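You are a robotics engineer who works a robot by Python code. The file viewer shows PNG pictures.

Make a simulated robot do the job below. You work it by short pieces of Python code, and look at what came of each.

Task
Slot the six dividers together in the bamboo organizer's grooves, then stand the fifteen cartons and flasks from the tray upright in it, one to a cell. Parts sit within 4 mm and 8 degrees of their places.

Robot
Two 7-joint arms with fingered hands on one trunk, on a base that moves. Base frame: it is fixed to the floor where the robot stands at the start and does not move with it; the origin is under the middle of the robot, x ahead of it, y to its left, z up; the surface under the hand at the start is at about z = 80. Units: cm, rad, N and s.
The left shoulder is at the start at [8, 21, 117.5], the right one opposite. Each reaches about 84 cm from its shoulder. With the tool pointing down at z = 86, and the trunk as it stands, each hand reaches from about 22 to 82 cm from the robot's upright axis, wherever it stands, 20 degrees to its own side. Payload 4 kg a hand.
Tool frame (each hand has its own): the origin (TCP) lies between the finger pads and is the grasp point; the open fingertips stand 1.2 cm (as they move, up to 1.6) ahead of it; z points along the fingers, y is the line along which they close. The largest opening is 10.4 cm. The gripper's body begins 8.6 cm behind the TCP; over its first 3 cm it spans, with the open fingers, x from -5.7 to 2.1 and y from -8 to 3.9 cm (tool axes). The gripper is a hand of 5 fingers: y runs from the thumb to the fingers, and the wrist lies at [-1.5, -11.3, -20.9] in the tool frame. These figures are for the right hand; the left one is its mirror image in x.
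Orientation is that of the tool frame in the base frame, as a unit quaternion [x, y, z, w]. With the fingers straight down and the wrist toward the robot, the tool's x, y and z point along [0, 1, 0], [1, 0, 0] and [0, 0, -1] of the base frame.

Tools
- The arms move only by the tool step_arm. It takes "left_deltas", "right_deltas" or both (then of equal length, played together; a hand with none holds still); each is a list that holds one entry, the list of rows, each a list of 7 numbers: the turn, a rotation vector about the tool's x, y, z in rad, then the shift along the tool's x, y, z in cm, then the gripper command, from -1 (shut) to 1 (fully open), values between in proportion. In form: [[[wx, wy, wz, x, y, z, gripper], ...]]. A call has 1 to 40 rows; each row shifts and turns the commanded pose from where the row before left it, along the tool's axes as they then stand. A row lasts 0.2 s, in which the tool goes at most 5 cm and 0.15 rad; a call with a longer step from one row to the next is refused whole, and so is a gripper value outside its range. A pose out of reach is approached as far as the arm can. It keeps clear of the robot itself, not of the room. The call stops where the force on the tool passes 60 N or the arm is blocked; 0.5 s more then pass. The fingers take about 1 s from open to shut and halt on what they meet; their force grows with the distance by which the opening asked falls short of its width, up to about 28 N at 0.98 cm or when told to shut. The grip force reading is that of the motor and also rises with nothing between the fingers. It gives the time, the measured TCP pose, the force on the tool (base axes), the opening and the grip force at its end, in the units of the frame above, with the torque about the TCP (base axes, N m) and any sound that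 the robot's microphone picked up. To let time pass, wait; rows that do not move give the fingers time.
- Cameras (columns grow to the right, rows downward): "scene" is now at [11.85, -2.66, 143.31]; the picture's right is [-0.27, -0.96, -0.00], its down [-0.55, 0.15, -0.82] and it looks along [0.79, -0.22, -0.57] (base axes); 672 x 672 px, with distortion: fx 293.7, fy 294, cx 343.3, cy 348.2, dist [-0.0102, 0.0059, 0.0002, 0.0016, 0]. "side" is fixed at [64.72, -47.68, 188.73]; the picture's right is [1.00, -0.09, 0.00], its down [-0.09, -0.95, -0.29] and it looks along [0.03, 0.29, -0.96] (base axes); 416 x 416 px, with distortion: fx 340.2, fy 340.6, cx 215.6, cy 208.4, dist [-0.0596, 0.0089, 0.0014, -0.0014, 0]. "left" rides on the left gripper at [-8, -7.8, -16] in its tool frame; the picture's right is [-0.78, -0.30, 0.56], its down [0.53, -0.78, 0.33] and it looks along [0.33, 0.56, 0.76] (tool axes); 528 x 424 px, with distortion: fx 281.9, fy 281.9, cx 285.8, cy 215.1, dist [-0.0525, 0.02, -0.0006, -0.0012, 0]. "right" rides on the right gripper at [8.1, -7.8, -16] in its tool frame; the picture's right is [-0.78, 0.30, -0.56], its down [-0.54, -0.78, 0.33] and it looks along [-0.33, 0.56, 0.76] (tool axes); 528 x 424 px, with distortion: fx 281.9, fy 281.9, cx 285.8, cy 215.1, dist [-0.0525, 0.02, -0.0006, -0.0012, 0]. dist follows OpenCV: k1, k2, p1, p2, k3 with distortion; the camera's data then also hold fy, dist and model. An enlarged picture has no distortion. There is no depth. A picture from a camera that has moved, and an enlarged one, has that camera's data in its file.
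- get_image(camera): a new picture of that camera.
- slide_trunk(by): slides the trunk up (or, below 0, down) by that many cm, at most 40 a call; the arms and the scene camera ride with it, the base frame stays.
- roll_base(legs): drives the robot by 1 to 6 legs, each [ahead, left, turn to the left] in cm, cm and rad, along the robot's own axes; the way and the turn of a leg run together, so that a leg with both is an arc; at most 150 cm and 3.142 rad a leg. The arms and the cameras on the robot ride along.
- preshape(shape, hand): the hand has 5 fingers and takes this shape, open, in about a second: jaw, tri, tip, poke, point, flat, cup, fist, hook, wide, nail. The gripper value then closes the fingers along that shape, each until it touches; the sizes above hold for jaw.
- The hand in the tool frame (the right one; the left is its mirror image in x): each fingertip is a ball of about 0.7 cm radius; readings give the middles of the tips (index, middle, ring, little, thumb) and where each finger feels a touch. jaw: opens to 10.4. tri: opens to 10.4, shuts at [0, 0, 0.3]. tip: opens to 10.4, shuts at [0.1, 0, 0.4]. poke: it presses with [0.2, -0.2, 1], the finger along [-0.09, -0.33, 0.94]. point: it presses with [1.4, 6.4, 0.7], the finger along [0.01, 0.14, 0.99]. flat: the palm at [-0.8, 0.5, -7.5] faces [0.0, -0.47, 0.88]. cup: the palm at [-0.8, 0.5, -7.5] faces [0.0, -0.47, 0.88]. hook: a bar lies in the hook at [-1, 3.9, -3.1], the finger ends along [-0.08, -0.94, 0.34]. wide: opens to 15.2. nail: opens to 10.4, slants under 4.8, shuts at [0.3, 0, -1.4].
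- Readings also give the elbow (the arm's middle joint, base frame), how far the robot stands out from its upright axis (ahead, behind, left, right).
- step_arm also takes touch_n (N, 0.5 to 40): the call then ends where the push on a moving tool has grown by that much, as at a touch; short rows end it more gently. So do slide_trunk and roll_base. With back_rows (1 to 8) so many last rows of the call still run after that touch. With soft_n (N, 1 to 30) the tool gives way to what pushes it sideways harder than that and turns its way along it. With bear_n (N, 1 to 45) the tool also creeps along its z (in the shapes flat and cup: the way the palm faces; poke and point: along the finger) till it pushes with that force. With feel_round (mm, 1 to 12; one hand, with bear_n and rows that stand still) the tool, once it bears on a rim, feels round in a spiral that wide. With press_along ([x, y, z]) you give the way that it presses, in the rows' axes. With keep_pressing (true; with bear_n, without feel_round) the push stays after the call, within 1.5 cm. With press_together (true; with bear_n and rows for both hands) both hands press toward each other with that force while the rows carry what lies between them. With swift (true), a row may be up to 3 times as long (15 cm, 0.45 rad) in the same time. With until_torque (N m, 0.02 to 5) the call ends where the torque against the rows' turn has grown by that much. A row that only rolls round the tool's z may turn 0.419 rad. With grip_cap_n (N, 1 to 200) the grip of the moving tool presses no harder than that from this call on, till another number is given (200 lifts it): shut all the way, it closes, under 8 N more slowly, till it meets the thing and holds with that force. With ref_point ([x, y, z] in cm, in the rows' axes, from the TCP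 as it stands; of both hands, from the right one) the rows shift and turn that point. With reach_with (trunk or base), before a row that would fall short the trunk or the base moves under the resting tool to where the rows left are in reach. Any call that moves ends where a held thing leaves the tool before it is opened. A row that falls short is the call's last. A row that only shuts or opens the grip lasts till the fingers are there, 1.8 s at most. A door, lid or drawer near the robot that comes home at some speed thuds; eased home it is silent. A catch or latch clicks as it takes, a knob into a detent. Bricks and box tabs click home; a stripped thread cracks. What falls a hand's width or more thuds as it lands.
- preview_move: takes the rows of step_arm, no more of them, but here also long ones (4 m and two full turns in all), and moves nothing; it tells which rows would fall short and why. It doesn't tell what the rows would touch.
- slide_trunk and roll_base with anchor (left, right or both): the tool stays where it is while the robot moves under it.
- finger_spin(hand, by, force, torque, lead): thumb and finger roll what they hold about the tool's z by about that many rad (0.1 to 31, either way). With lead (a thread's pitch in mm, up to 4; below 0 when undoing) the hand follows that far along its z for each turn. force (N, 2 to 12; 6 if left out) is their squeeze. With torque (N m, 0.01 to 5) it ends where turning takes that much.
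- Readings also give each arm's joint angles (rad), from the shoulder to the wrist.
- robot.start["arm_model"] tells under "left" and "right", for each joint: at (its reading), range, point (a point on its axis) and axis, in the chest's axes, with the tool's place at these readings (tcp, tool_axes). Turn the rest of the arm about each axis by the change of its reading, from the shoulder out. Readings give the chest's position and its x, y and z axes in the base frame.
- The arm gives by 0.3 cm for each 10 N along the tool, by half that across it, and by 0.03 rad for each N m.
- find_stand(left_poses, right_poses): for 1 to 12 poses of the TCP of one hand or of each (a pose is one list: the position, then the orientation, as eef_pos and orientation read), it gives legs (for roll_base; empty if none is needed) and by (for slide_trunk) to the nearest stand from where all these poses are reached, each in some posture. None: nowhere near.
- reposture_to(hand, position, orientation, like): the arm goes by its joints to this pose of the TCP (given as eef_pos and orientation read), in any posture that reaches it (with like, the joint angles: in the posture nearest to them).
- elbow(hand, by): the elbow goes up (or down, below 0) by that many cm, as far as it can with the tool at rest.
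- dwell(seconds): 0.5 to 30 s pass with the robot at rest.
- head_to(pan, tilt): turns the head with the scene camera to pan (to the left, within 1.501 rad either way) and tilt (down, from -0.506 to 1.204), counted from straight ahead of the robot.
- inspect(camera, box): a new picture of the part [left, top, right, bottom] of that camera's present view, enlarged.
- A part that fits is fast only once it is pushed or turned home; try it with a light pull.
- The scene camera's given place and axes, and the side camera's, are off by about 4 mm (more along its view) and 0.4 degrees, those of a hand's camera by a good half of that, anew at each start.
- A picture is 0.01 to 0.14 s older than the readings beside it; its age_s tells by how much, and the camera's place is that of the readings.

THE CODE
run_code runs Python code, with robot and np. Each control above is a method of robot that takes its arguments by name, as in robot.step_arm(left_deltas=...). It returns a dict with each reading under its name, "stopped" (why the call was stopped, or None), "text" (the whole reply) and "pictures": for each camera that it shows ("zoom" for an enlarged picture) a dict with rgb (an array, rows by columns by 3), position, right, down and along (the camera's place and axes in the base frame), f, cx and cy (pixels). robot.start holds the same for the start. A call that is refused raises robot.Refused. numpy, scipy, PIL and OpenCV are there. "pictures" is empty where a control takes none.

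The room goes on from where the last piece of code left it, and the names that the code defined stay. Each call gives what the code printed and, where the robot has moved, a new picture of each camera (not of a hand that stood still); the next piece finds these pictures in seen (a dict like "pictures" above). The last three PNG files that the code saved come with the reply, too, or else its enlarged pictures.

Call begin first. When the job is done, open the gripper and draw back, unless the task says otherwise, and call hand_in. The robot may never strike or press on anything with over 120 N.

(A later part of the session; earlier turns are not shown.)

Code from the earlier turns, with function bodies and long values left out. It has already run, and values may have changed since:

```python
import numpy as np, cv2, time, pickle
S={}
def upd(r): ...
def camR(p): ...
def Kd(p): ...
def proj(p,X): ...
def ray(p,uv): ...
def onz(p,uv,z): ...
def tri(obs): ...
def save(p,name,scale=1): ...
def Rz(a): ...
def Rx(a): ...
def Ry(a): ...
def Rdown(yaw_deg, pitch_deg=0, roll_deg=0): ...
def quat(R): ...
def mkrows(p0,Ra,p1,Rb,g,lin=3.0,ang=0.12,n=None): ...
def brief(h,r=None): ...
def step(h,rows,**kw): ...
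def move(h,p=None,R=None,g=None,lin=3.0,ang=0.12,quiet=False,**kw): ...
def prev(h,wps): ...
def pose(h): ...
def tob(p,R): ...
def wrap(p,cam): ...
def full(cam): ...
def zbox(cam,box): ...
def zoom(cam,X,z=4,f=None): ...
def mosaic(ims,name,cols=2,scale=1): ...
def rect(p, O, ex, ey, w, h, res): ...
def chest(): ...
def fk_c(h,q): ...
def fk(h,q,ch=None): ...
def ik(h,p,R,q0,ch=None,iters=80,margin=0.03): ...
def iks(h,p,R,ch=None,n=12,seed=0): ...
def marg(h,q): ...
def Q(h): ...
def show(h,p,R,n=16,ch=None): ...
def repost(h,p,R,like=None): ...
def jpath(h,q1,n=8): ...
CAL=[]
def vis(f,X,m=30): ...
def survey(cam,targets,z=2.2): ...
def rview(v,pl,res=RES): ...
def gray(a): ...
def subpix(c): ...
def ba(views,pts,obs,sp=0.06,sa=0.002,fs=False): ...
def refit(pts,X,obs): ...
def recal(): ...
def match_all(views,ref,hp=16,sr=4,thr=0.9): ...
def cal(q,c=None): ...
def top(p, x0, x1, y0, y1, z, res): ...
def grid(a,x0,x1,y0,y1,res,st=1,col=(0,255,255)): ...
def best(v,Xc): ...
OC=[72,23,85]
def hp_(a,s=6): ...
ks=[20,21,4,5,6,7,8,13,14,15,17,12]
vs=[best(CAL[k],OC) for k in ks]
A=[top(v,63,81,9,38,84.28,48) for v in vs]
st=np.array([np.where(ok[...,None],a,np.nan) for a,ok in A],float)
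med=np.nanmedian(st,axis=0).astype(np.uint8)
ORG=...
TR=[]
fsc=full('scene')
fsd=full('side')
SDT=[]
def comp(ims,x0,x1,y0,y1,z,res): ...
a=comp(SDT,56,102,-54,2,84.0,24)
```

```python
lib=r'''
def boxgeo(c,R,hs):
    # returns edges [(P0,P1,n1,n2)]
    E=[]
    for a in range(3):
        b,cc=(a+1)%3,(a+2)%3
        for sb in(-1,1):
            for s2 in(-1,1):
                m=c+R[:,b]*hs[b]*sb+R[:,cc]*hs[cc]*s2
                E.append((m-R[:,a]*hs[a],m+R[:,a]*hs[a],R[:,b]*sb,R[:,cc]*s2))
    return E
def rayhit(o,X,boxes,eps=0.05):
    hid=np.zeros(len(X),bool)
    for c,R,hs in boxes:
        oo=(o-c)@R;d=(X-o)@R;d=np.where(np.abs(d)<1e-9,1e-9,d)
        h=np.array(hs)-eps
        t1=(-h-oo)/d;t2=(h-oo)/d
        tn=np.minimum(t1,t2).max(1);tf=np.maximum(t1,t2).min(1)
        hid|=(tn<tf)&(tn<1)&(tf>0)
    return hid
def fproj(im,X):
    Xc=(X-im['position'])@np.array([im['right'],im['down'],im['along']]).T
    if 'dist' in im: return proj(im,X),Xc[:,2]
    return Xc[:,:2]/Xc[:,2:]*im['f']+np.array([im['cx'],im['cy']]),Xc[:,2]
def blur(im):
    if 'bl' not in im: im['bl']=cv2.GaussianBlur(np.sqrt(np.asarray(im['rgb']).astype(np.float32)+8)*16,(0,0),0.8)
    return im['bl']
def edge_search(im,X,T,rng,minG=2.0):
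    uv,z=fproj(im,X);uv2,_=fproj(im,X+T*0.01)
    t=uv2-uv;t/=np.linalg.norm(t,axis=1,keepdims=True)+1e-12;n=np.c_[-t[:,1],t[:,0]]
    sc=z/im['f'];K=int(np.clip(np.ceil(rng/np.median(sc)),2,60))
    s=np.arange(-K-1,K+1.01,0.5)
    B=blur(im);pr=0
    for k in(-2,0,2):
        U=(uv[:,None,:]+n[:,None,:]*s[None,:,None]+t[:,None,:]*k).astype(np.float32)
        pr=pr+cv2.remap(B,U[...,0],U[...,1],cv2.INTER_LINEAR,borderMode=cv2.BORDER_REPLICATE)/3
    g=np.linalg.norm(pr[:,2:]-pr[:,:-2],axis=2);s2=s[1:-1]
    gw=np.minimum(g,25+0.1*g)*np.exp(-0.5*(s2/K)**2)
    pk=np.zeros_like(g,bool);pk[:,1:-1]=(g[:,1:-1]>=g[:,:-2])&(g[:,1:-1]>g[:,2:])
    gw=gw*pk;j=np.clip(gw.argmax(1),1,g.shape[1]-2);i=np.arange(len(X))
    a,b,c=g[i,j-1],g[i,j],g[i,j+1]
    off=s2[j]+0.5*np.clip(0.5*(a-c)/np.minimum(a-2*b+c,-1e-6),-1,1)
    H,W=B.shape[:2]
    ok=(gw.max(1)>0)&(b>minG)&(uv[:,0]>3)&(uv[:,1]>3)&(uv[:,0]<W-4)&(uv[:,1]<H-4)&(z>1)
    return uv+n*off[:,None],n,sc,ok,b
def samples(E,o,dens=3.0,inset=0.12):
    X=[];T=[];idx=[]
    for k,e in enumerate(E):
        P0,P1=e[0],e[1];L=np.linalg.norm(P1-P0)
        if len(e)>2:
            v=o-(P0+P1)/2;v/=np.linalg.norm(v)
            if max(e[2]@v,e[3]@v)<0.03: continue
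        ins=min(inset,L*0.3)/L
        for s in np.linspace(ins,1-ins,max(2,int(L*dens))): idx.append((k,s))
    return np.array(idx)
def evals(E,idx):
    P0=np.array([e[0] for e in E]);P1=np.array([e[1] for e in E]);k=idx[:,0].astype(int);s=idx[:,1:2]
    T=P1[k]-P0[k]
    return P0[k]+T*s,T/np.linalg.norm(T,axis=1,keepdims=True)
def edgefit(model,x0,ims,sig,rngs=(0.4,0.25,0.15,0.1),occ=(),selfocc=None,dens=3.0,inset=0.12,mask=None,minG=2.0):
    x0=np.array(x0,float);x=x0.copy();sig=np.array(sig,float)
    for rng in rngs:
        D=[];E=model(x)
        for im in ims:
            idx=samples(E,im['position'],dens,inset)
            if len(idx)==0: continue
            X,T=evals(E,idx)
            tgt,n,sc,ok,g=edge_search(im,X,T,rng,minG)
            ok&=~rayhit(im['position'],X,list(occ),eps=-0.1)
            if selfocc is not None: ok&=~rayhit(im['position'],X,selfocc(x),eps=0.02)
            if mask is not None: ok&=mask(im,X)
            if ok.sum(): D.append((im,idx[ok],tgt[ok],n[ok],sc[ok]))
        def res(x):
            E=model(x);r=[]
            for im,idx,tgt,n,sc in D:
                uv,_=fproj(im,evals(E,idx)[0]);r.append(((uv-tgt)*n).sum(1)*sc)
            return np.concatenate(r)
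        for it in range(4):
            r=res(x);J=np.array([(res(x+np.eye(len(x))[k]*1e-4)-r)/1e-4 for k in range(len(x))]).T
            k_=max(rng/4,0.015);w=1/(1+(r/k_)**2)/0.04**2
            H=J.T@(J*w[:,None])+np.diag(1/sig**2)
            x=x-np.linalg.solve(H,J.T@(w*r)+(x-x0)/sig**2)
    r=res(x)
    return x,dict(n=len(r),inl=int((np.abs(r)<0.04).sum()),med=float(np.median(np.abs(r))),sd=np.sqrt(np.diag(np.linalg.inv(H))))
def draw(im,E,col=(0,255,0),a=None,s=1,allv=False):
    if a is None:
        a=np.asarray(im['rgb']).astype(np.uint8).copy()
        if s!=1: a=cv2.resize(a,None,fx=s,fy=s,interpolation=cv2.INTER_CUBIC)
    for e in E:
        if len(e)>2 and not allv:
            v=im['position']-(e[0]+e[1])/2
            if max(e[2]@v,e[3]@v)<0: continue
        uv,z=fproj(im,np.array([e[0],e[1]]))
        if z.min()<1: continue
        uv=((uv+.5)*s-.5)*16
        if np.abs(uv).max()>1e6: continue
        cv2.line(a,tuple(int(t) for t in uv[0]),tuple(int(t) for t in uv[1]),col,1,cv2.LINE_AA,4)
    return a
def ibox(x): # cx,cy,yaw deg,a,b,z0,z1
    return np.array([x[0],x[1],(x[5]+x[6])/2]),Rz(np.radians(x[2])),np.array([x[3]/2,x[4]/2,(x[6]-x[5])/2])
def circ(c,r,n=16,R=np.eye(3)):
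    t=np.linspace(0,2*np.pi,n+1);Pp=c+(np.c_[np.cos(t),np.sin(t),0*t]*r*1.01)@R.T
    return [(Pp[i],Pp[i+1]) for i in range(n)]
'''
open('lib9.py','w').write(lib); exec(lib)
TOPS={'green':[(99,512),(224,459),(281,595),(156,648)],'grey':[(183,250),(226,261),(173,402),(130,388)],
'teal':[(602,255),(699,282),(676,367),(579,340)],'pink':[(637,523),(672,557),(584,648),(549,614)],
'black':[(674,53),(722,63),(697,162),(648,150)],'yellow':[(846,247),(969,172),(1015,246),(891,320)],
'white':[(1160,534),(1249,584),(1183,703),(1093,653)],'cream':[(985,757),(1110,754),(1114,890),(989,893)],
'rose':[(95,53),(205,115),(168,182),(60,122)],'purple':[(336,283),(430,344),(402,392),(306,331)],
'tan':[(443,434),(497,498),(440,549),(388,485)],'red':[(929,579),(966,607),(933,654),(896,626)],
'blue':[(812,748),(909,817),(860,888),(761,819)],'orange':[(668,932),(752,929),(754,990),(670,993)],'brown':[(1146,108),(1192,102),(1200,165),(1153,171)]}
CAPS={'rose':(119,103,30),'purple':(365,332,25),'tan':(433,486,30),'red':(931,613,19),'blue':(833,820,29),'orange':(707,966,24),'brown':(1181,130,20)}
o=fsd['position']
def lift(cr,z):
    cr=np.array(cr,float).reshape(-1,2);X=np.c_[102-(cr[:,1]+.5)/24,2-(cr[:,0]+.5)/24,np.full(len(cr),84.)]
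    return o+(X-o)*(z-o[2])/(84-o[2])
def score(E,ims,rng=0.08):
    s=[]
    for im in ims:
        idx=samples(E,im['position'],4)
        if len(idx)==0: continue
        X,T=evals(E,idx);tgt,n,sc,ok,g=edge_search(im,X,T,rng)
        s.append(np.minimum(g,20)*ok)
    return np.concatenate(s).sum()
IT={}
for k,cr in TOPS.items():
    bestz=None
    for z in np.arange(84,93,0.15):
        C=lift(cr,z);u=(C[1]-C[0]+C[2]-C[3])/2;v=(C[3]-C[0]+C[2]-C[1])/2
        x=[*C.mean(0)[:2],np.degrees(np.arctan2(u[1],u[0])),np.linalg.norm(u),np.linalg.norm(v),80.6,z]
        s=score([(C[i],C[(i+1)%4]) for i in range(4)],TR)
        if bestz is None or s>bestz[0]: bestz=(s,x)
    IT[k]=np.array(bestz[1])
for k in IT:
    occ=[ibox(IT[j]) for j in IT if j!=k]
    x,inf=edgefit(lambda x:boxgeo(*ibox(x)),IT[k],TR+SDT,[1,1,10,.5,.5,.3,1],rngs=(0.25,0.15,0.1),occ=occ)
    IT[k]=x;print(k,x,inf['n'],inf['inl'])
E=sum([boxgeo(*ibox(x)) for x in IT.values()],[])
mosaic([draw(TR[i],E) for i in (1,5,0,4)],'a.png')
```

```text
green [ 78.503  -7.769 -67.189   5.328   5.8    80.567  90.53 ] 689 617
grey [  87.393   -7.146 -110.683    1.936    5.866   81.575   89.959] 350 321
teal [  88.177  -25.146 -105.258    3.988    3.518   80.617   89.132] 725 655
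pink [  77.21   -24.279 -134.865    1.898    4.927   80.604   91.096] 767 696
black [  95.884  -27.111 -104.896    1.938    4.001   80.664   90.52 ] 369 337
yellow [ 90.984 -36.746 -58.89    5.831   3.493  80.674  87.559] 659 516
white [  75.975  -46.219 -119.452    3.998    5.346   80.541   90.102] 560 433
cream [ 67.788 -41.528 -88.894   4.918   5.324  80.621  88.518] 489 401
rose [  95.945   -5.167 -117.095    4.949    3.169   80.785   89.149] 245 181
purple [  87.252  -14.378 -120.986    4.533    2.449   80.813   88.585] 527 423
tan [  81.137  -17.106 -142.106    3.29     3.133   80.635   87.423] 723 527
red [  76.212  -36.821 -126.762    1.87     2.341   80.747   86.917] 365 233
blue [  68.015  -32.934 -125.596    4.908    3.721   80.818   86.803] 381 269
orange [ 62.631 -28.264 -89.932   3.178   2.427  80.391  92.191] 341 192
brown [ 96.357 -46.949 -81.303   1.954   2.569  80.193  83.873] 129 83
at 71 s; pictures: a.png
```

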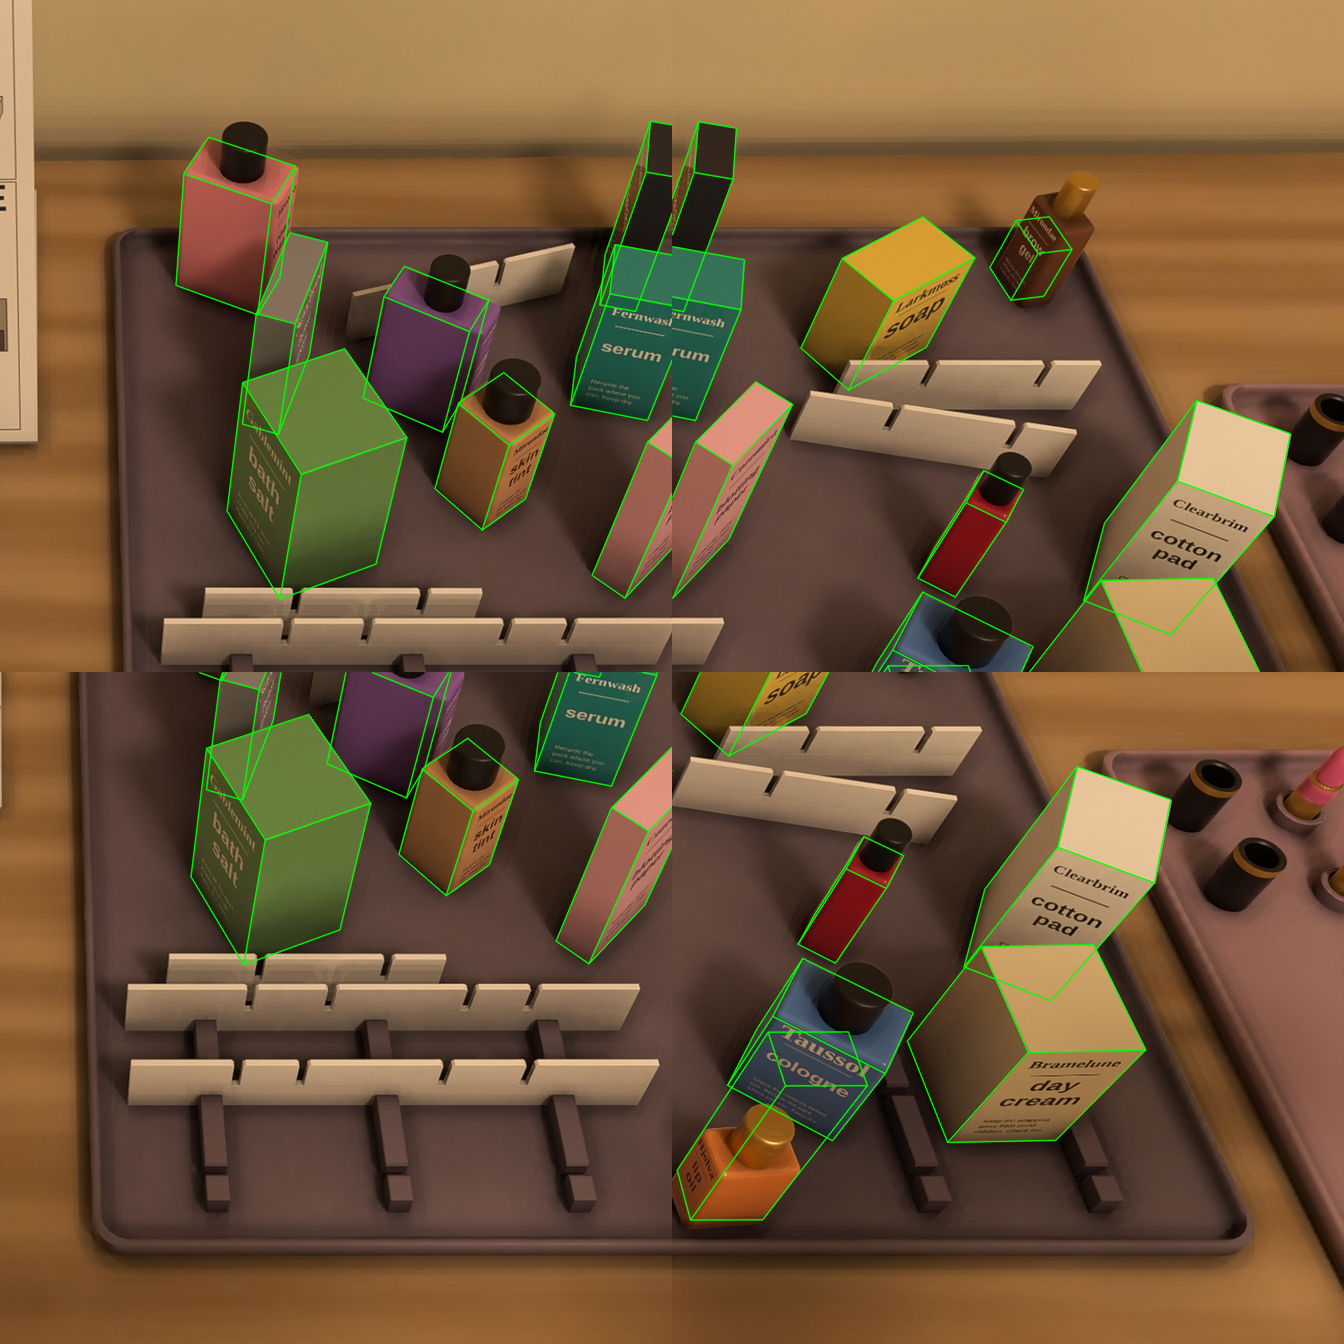

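```python
lib=r'''
def divgeo(c,R,L,H,T,slots,sw,up=1):
    # local: x along, y normal, z up; c centre; slots at local x, open to the side up*z
    xs=[-L/2]+sum([[s-sw/2,s+sw/2] for s in sorted(slots)],[])+[L/2]
    poly=[(-L/2,-H/2),(-L/2,H/2)]
    for s in sorted(slots): poly+=[(s-sw/2,H/2),(s-sw/2,0),(s+sw/2,0),(s+sw/2,H/2)]
    poly+=[(L/2,H/2),(L/2,-H/2)]
    poly=np.array(poly);n=len(poly);E=[]
    W=lambda p,y:c+R@np.array([p[0],y,p[1]*up])
    nr=[]
    for i in range(n):
        d=poly[(i+1)%n]-poly[i];d=d/np.linalg.norm(d);nr.append(R@np.array([-d[1],0,d[0]*up]))
    for i in range(n):
        for s in(-1,1): E.append((W(poly[i],s*T/2),W(poly[(i+1)%n],s*T/2),nr[i],R[:,1]*s))
        if poly[i][1]!=0: E.append((W(poly[i],-T/2),W(poly[i],T/2),nr[i],nr[i-1]))
    return E
def divboxes(c,R,L,H,T,slots,sw,up=1):
    xs=[-L/2]+sum([[s-sw/2,s+sw/2] for s in sorted(slots)],[])+[L/2]
    B=[(c+R@np.array([0,0,-up*H/4]),R,np.array([L/2,T/2,H/4]))]
    for a,b in zip(xs[::2],xs[1::2]): B.append((c+R@np.array([(a+b)/2,0,up*H/4]),R,np.array([(b-a)/2,T/2,H/4])))
    return B
'''
open('lib10.py','w').write(lib); exec(lib)
IT['orange']=np.array([62.15,-27.8,-90.5,3.45,2.35,80.6,85.3]);IT['brown']=np.array([95.2,-46.8,-170,3.1,1.95,80.6,87.0])
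IT['purple'][3]=5.3;IT['purple'][:2]+=np.array([-0.2,-0.33]);IT['rose'][3]=5.3
ENDS={'L1':((58,834),(625,835)),'L2':((58,738),(625,739)),'S1':((106,697),(420,699)),'S2':((318,244),(615,158)),'S3':((858,361),(1166,363)),'S4':((797,410),(1101,472))}
DV={}
occI=[ibox(x) for x in IT.values()]
for k,cr in ENDS.items():
    C=lift(cr,83.9);u=C[0]-C[1];L=np.linalg.norm(u)
    sl=ORG['gy'] if k=='L1' else [-s for s in ORG['gy']] if k=='L2' else [2.21,-3.69] if k!='S2' else [3.69,-2.21]
    x0=[*C.mean(0)[:2],np.degrees(np.arctan2(u[1],u[0])),L,0.3,80.6,83.9,0.4,*sl]
    f=lambda x:(np.array([x[0],x[1],(x[5]+x[6])/2]),Rz(np.radians(x[2])),x[3],x[6]-x[5],x[4],list(x[8:]),x[7])
    x,inf=edgefit(lambda x:divgeo(*f(x)),x0,TR+SDT,[1,1,5,.5,.1,.3,.5,.1]+[.3]*len(sl),rngs=(0.3,0.2,0.12,0.08),occ=occI+[b for j in DV for b in divboxes(*f(DV[j]))],selfocc=lambda x:divboxes(*f(x)))
    DV[k]=x;print(k,x,inf['n'],inf['inl'])
fdv=f
E=sum([divgeo(*f(x)) for x in DV.values()],[])+sum([boxgeo(*ibox(IT[k])) for k in('orange','brown','purple','rose')],[])
mosaic([draw(TR[i],E) for i in (1,5,0,4)],'a.png')
```

```text
L1 [ 67.217 -12.208  89.915  23.425   0.316  80.585  84.131   0.409   6.924   4.032  -2.348  -6.043] 1080 927
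L2 [ 71.218 -12.22   89.896  23.425   0.33   80.57   84.121   0.411  -6.938  -4.043   2.347   6.036] 1558 1464
S1 [72.881 -8.899 89.706 12.846  0.331 80.492 84.146  0.397  2.133 -3.751] 694 672
S2 [ 93.554 -17.473 106.399  12.815   0.322  80.58   84.136   0.404   3.761  -2.135] 497 450
S3 [ 86.871 -40.209  89.748  12.862   0.324  80.552  84.131   0.378   2.199  -3.698] 1066 867
S4 [ 83.563 -37.56   78.341  12.85    0.322  80.577  84.136   0.402   2.149  -3.733] 1166 1060
at 71 s; pictures: a.png
```

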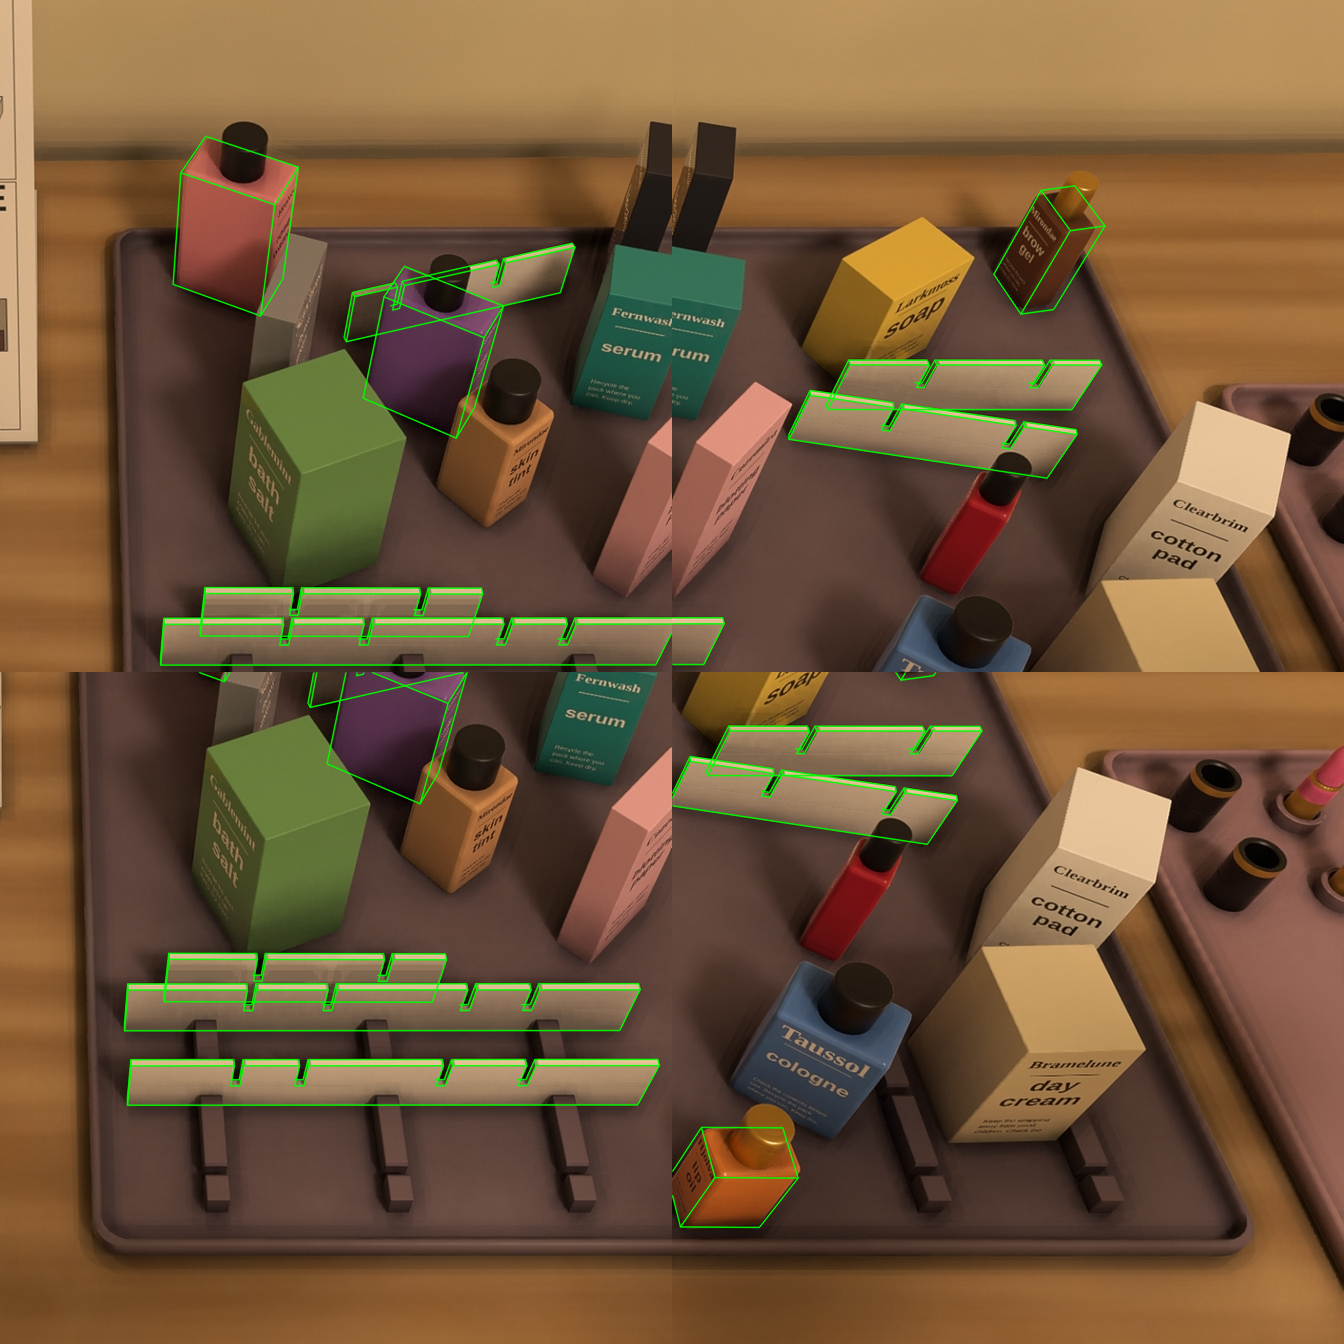

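```python
def Rax(y,z):
    y=np.array(y,float);z=np.array(z,float);z/=np.linalg.norm(z);y=y-z*(y@z);y/=np.linalg.norm(y);return np.c_[np.cross(y,z),y,z]
RHr=Rax([1,0,-0.5],[0,1,0]);RHl=Rax([1,0,-0.5],[0,-1,0])
print(RHr)
show('right',[62,1,104],RHr,n=10);show('left',[62,7,104],RHl,n=10)
print(prev('right',[([58,-20,104],Rdown(20)),([62,0,104],RHr)])['text'])
print(prev('left',[([62,10,104],RHl)])['text'])
```

```text
[[ 0.447  0.894  0.   ]
 [-0.     0.     1.   ]
 [ 0.894 -0.447  0.   ]]
right [-0.596  0.022  0.714  1.765  1.166 -1.192  0.732] m 0.80 elb [ 22. -16. 100.] wr [ 51. -20. 108.]
right [-0.277  0.018  0.39   1.765  1.171 -1.185  0.735] m 0.80 elb [ 22. -17. 100.] wr [ 51. -20. 108.]
right [ 0.916  0.024 -0.823  1.765  1.187 -1.163  0.746] m 0.80 elb [ 22. -17. 100.] wr [ 51. -20. 108.]
right [ 1.277  0.867 -1.938  1.765 -1.207  0.318 -2.385] m 0.59 elb [ 29. -40. 111.] wr [ 51. -20. 108.]
right [-1.287  0.127  1.496  1.765  1.091 -1.292  0.682] m 0.58 elb [ 23. -13. 100.] wr [ 51. -20. 108.]
right [-1.121  0.052  1.267  1.764 -1.998  1.223 -2.424] m 0.58 elb [ 23. -15. 100.] wr [ 51. -20. 108.]
right [ 1.1    1.174 -2.129  1.765  0.519  0.164  2.431] m 0.44 elb [ 35. -43. 119.] wr [ 51. -20. 108.]
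right [-1.837 -0.814  1.232  1.765  1.84  -0.371  0.809] m 0.03 elb [ 28. -39. 109.] wr [ 51. -20. 108.]
right [ 1.837 -0.227 -1.546  1.766  1.02  -1.379  0.631] m 0.03 elb [ 24. -10. 100.] wr [ 51. -20. 108.]
left [-0.277  0.014  0.388  1.77   1.167 -1.181  0.739] m 0.80 elb [22. 25. 99.] wr [ 51.  28. 108.]
left [ 0.925  0.02  -0.829  1.77   1.18  -1.163  0.748] m 0.80 elb [22. 25. 99.] wr [ 51.  28. 108.]
left [-0.6    0.018  0.716  1.77   1.163 -1.187  0.737] m 0.80 elb [22. 25. 99.] wr [ 51.  28. 108.]
left [ 1.277  0.876 -1.946  1.77  -1.208  0.305 -2.377] m 0.59 elb [ 29.  48. 111.] wr [ 51.  28. 108.]
left [-1.123  0.04   1.261  1.77  -1.995  1.21  -2.417] m 0.59 elb [23. 24. 99.] wr [ 51.  28. 108.]
left [-1.298  0.105  1.49   1.77   1.102 -1.27   0.695] m 0.57 elb [ 23.  22. 100.] wr [ 51.  28. 108.]
left [ 1.106  1.171 -2.127  1.771  0.521  0.155  2.425] m 0.44 elb [ 35.  51. 119.] wr [ 51.  28. 108.]
left [-1.837 -0.823  1.225  1.771  1.835 -0.359  0.82 ] m 0.03 elb [ 28.  47. 110.] wr [ 51.  28. 108.]
left [ 1.837 -0.283 -1.5    1.77   0.977 -1.423  0.603] m 0.03 elb [ 24.  16. 101.] wr [ 51.  28. 108.]
every row is in reach
right fingertips at the last pose, as now bent (base frame): [[66.7, -11.5, 102.2], [66.1, -11.3, 100.6], [58.5, -16.1, 102.2], [57.8, -16.4, 101.3], [56.0, -9.7, 106.8]]
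every row is in reach
left fingertips at the last pose, as now bent (base frame): [[68.1, -2.1, 102.2], [67.4, -2.1, 100.7], [61.9, 4.9, 102.1], [61.5, 5.7, 101.2], [57.4, 0.0, 106.8]]
at 71 s; pictures: scene, side
```

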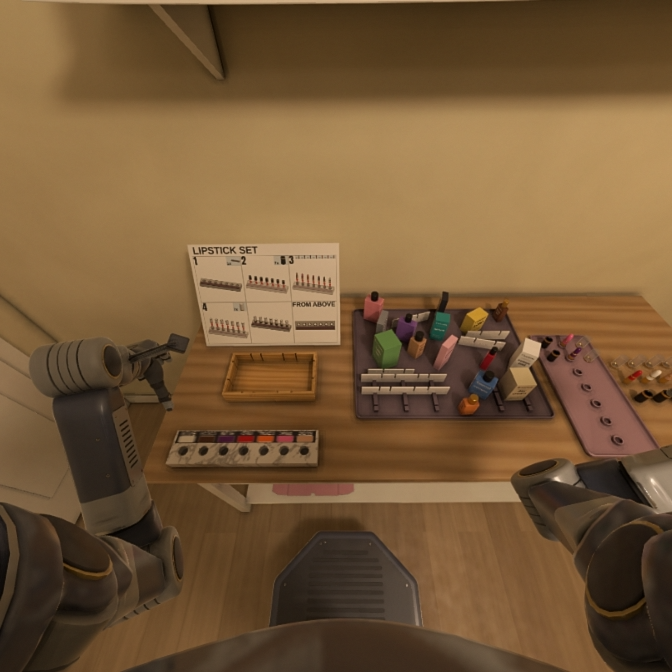

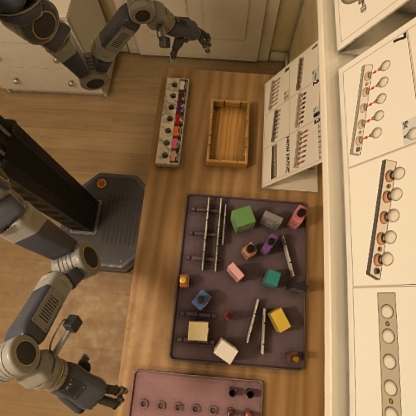

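```python
def G(w): return float(np.clip(w/5.2-1,-1,1))
def grip(h,g,n=1,**kw):
    r=step(h,[[0,0,0,0,0,0,float(g)]]*n,**kw); return r
r=move('right',[58,-20,106],Rdown(20),quiet=True)
r=move('right',[62,6,108],Rax([0.8,0,0.6],[0,1,0]))
SIL={}
def sil(tag,front=False):
    p,R=pose('right');im=zoom('scene',p-R[:,2]*5,5)
    if not front: a,ok=rect(im,p-R[:,1]*9-R[:,2]*14,R[:,1],R[:,2],18,17,24)
    else: a,ok=rect(im,p-R[:,0]*9-R[:,2]*14,R[:,0],R[:,2],18,17,24)
    for i in range(-8,9,1):
        for j in range(-13,3,1):
            cv2.circle(a,(int((i+9)*24),int((j+14)*24)),2 if (i==0 or j==0) else 1,(0,255,255) if (i%5 and j%5) else (255,0,0),-1)
    cv2.putText(a,tag,(5,15),0,0.5,(255,255,255),1)
    SIL[tag]=(a,im,p,R,S['right_fingertips']);print(tag,S['right_gripper_width'],S['right_fingertips']);return a
ims=[]
for sh in('tri','tip'):
    upd(robot.preshape(shape=sh,hand='right'))
    for w in(7,3.5,1.2):
        grip('right',G(w),2);ims.append(sil(f'{sh} {w}'))
mosaic(ims,'a.png',cols=3)
```

```text
right p [ 61.93    5.822 108.21 ] yaw -0.0 z [ 0.002  1.    -0.002] F [-0.1, 0.8, 0.2] w 10.2 gf 0.1 stop None 
   err [-0.07  -0.178  0.21 ] ang 0.40
tri 7 7.02 [[0.92, 4.09, 0.41], [-0.92, 4.24, 0.39], [-2.51, -0.69, -5.44], [-3.71, -0.77, -6.23], [-0.04, -4.21, 0.31]]
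tri 3.5 3.43 [[0.85, 2.39, 0.38], [-0.82, 2.35, 0.48], [-2.51, -0.69, -5.44], [-3.69, -0.93, -6.25], [0.06, -2.54, 0.32]]
tri 1.2 0.98 [[0.91, 1.27, 0.36], [-0.94, 1.29, 0.42], [-2.52, -0.72, -5.64], [-3.57, -0.8, -6.26], [-0.02, -1.27, 0.26]]
tip 7 6.82 [[0.01, 4.28, 0.48], [-0.83, -0.41, -4.62], [-2.5, -0.76, -5.49], [-3.71, -0.75, -6.22], [-0.01, -4.18, 0.23]]
tip 3.5 3.08 [[0.03, 2.32, 0.42], [-0.83, -0.41, -4.62], [-2.5, -0.76, -5.49], [-3.53, -0.77, -6.2], [0.02, -2.54, 0.25]]
tip 1.2 1.07 [[0.07, 1.35, 0.4], [-0.83, -0.41, -4.62], [-2.5, -0.76, -5.49], [-3.53, -0.77, -6.2], [0.0, -1.55, 0.36]]
at 88 s; pictures: scene, right, side, a.png
```

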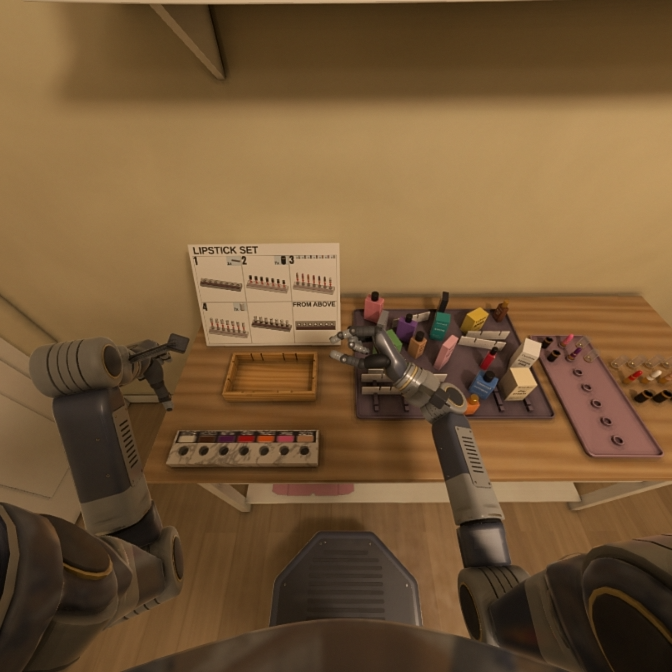

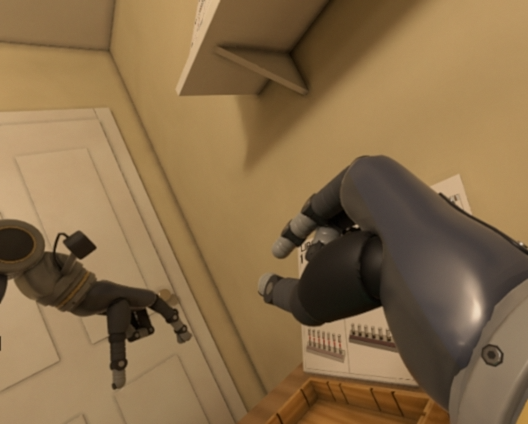

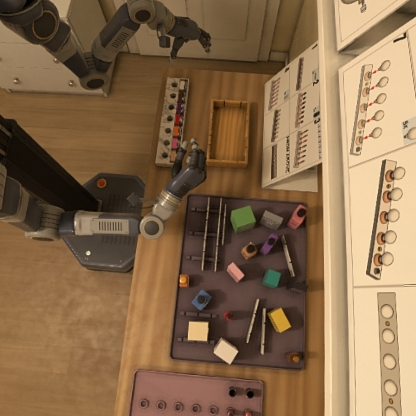

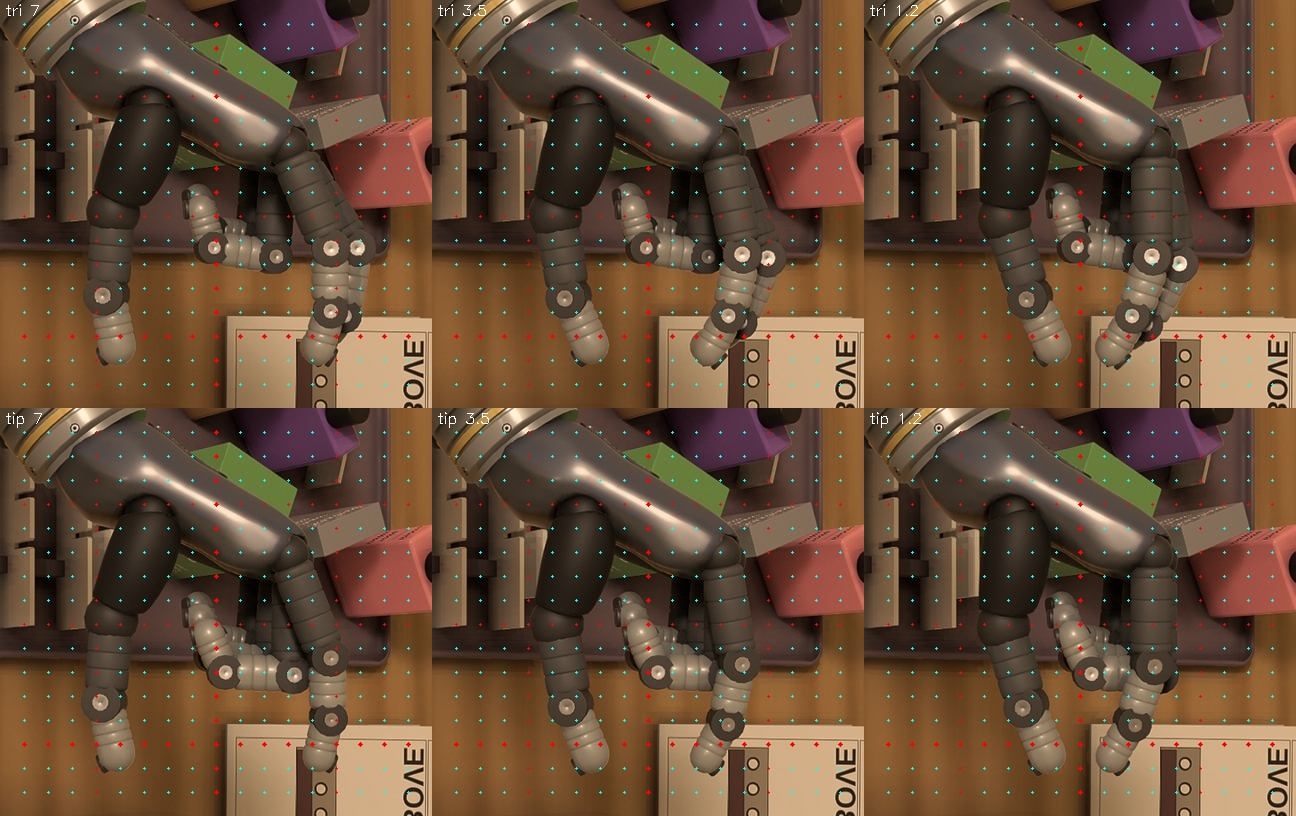

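```python
ims=[]
for sh,ws in(('jaw',(7,1.2)),('nail',(3.5,)),('tri',(0,))):
    upd(robot.preshape(shape=sh,hand='right'))
    for w in ws:
        grip('right',G(w),2,grip_cap_n=200);ims.append(sil(f'{sh} {w}'))
grip('right',G(3),2)
r=move('right',[62,6,108],Rax([0.6,0,-0.8],[0,1,0]))
ims.append(sil('front tri 3',True))
upd(robot.preshape(shape='tip',hand='right'));grip('right',G(3),2)
ims.append(sil('front tip 3',True))
mosaic(ims,'a.png',cols=3)
```

```text
jaw 7 7.01 [[0.64, 4.19, 0.39], [-1.09, 4.13, 0.36], [-2.75, 4.14, 0.04], [-4.36, 4.43, -1.36], [-0.02, -4.22, 0.34]]
jaw 1.2 1.07 [[0.61, 1.2, 0.41], [-1.09, 1.29, 0.4], [-2.67, 1.43, 0.01], [-4.35, 1.53, -1.23], [0.03, -1.28, 0.34]]
nail 3.5 3.3 [[0.16, 2.21, -1.41], [-0.96, -0.41, -4.86], [-2.54, -0.69, -5.63], [-3.63, -0.79, -6.12], [0.16, -2.36, -1.44]]
tri 0 2.08 [[0.81, 4.81, 0.73], [-0.9, 0.34, 0.38], [-2.5, -0.65, -5.51], [-3.71, -0.72, -6.19], [0.07, -0.5, 0.29]]
right p [ 62.021   6.052 107.77 ] yaw -0.1 z [-0.003  1.    -0.004] F [-0.5, -0.1, 0.0] w 3.03 gf 0.1 stop None 
   err [ 0.021  0.052 -0.23 ] ang 0.32
front tri 3 3.03 [[0.89, 2.22, 0.4], [-0.87, 2.23, 0.31], [-2.5, -0.65, -5.51], [-3.58, -0.8, -6.2], [0.02, -2.35, 0.21]]
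front tip 3 3.1 [[0.11, 2.1, 0.39], [-0.89, -0.37, -4.71], [-2.5, -0.65, -5.51], [-3.69, -0.84, -6.11], [-0.01, -2.16, 0.26]]
at 108 s; pictures: scene, right, side, a.png
```

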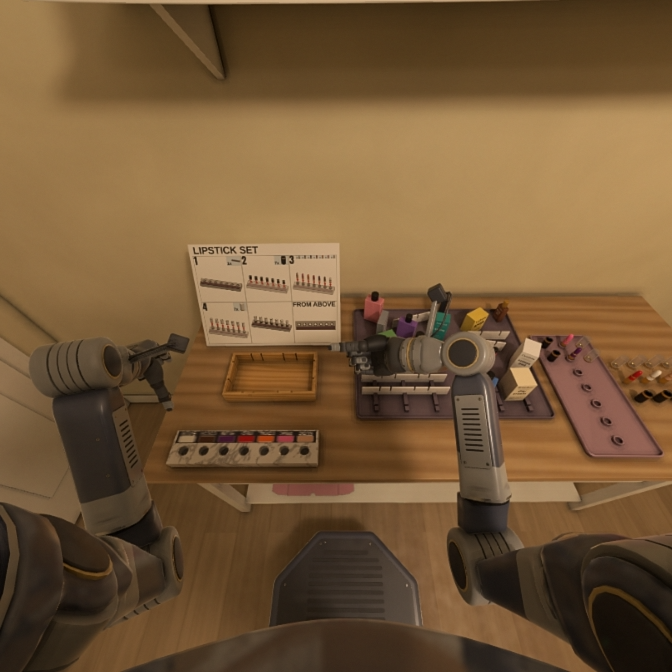

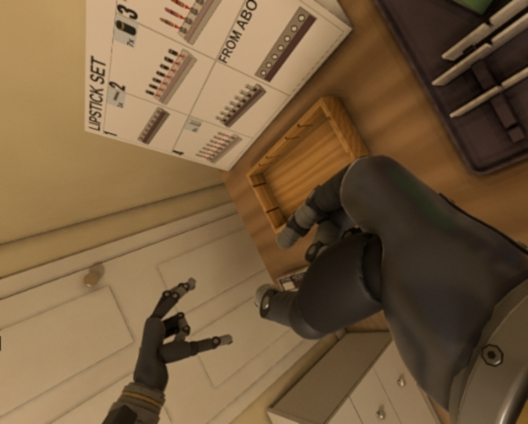

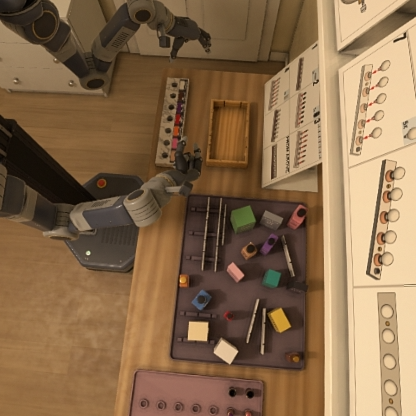

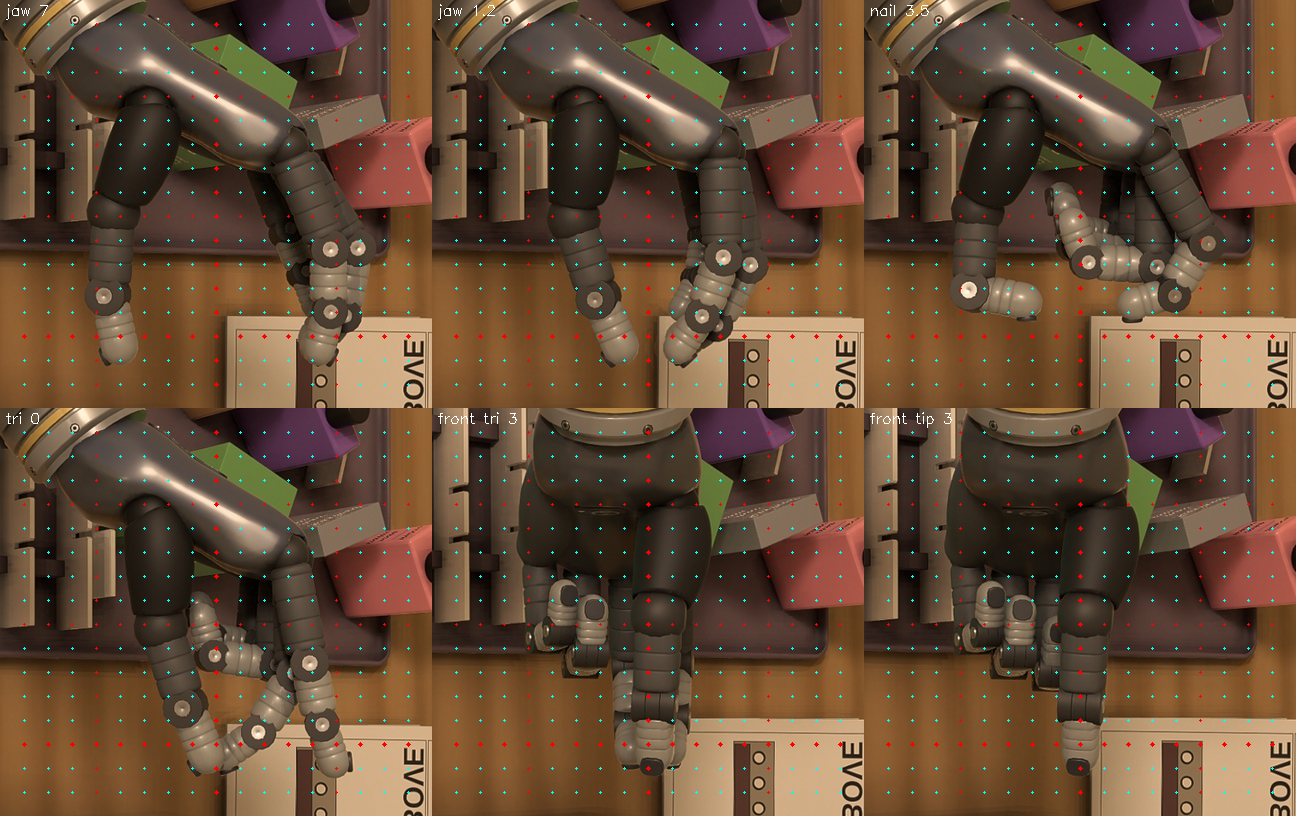

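```python
lib=r'''
def orggeo(c,yaw,zt,hx,hy,w,gx,gy,gw,gd,zf,zb,vert=True):
    R=Rz(np.radians(yaw));W=lambda x,y,z:np.array([c[0],c[1],0])+R@np.array([x,y,z]);up=np.array([0,0,1.]);E=[]
    def loop(poly,sgn,z0,bottom):
        n=len(poly);nr=[]
        for i in range(n):
            d=np.array(poly[(i+1)%n])-poly[i];d=d/np.linalg.norm(d);nr.append(sgn*R@np.array([d[1],-d[0],0]))
        for i in range(n):
            E.append((W(*poly[i],zt),W(*poly[(i+1)%n],zt),up,nr[i]))
            if vert: E.append((W(*poly[i],zt),W(*poly[i],z0),nr[i],nr[i-1]))
            if bottom and np.linalg.norm(np.array(poly[i])-poly[(i+1)%n])>1: E.append((W(*poly[i],z0),W(*poly[(i+1)%n],z0),nr[i],nr[i]))
    loop([(hx+w,hy+w),(-hx-w,hy+w),(-hx-w,-hy-w),(hx+w,-hy-w)],1,zb,vert)
    p=[(hx,hy)];g=gw/2
    for x in sorted(gx,reverse=True): p+=[(x+g,hy),(x+g,hy+gd),(x-g,hy+gd),(x-g,hy)]
    p+=[(-hx,hy)]
    for y in sorted(gy,reverse=True): p+=[(-hx,y+g),(-hx-gd,y+g),(-hx-gd,y-g),(-hx,y-g)]
    p+=[(-hx,-hy)]
    for x in sorted(gx): p+=[(x-g,-hy),(x-g,-hy-gd),(x+g,-hy-gd),(x+g,-hy)]
    p+=[(hx,-hy)]
    for y in sorted(gy): p+=[(hx,y-g),(hx+gd,y-g),(hx+gd,y+g),(hx,y+g)]
    loop(p,-1,zf,vert)
    return E
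def orgboxes(c,yaw,zt,hx,hy,w,gx,gy,gw,gd,zf,zb,vert=True):
    R=Rz(np.radians(yaw));B=[];zc=(zt+zb)/2;hz=(zt-zb)/2
    def add(x0,x1,y0,y1): B.append((np.array([c[0],c[1],zc])+R@np.array([(x0+x1)/2,(y0+y1)/2,0]),R,np.array([abs(x1-x0)/2,abs(y1-y0)/2,hz])))
    for s in(-1,1):
        add(s*(hx+gd),s*(hx+w),-hy-w,hy+w);add(-hx-w,hx+w,s*(hy+gd),s*(hy+w))
        ys=[-hy-gd]+sum([[y-gw/2,y+gw/2] for y in sorted(gy)],[])+[hy+gd]
        for a,b in zip(ys[::2],ys[1::2]): add(s*hx,s*(hx+gd),a,b)
        xs=[-hx-gd]+sum([[x-gw/2,x+gw/2] for x in sorted(gx)],[])+[hx+gd]
        for a,b in zip(xs[::2],xs[1::2]): add(a,b,s*hy,s*(hy+gd))
    return B
forg=lambda x:(x[0:2],x[2],x[3],x[4],x[5],x[6],list(x[7:9]),list(x[9:13]),x[13],x[14],x[15],x[16])
def handboxes(h,p,R,w=None):
    # rough hulls of the hand, for hiding
    m=1 if h=='right' else -1;w=S[h+'_gripper_width'] if w is None else w;w=w/2
    B=[((0,-w-0.9,-0.4),(1.0,0.95,1.6)),((0,-w/2-2.6,-4),(1.1,1.2+w/3,2.3)),((0.5,-3.4-w/4,-8),(1.6,1.8+w/4,3)),((0,w+1.3,-0.4),(1.8,1.35,1.6)),((0,w/2+3,-5),(1.9,1.7+w/4,3.5)),((-3,1,-5.2),(2.2,2.6,2.6)),((-1.5,-2,-11.5),(4,6,4)),((-1.5,-8,-17),(4.5,6,5))]
    return [(p+R@(np.array(c)*[m,1,1]),R,np.array(s)) for c,s in B]
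'''
open('lib11.py','w').write(lib); exec(lib)
upd(robot.preshape(shape='tri',hand='right'));grip('right',G(2),2)
x0=np.array([72.035,24.345,0.755,84.28,6.07,11.385,0.8,3.69,-2.21,6.915,4.01,-2.375,-6.05,0.42,0.4,80.6,80.1])
ims=[best(CAL[k],OC) for k in (20,21,4,5,6,7,8,13,14,15,17,12)]
def hmask(im,X):
    if im['cam'] in('left','right'): return ~rayhit(im['position'],X,handboxes(im['cam'],*im['tool_'+im['cam']],w=im.get('w',10.2)),eps=-0.2)
    return np.ones(len(X),bool)
xo,inf=edgefit(lambda x:orggeo(*forg(x)),x0,ims,[.3,.3,1,.3]+[.2]*11+[.5,.5],rngs=(0.2,0.15,0.1,0.07),selfocc=lambda x:orgboxes(*forg(x)),mask=hmask,inset=0.15)
print(xo,inf)
r=move('right',[66,12,97],Rdown(30))
upd(robot.dwell(seconds=0.5))
f=full('right')
zs=[zoom('right',X_,6,f) for X_ in([78.2,22,83.5],[70,12.7,83.5],[75.6,36,83.5],[66,22,84])]
mosaic(zs,'a.png')
```

```text
[72.01  24.355  0.747 84.31   6.084 11.375  0.806  3.728 -2.166  6.921  4.028 -2.352 -6.041  0.356  0.399 80.709 80.367] {'n': 8802, 'inl': 7001, 'med': 0.014385668237621569, 'sd': array([0.001, 0.001, 0.006, 0.002, 0.001, 0.002, 0.002, 0.004, 0.004, 0.004, 0.004, 0.004, 0.004, 0.003, 0.003, 0.005, 0.006])}
right p [66.002 12.156 96.92 ] yaw 29.8 z [-0.001 -0.002 -1.   ] F [-0.1, 0.4, 0.3] w 1.95 gf 0.1 stop None 
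   err [ 0.002  0.156 -0.08 ] ang 0.24
at 115 s; pictures: scene, right, side, a.png
```

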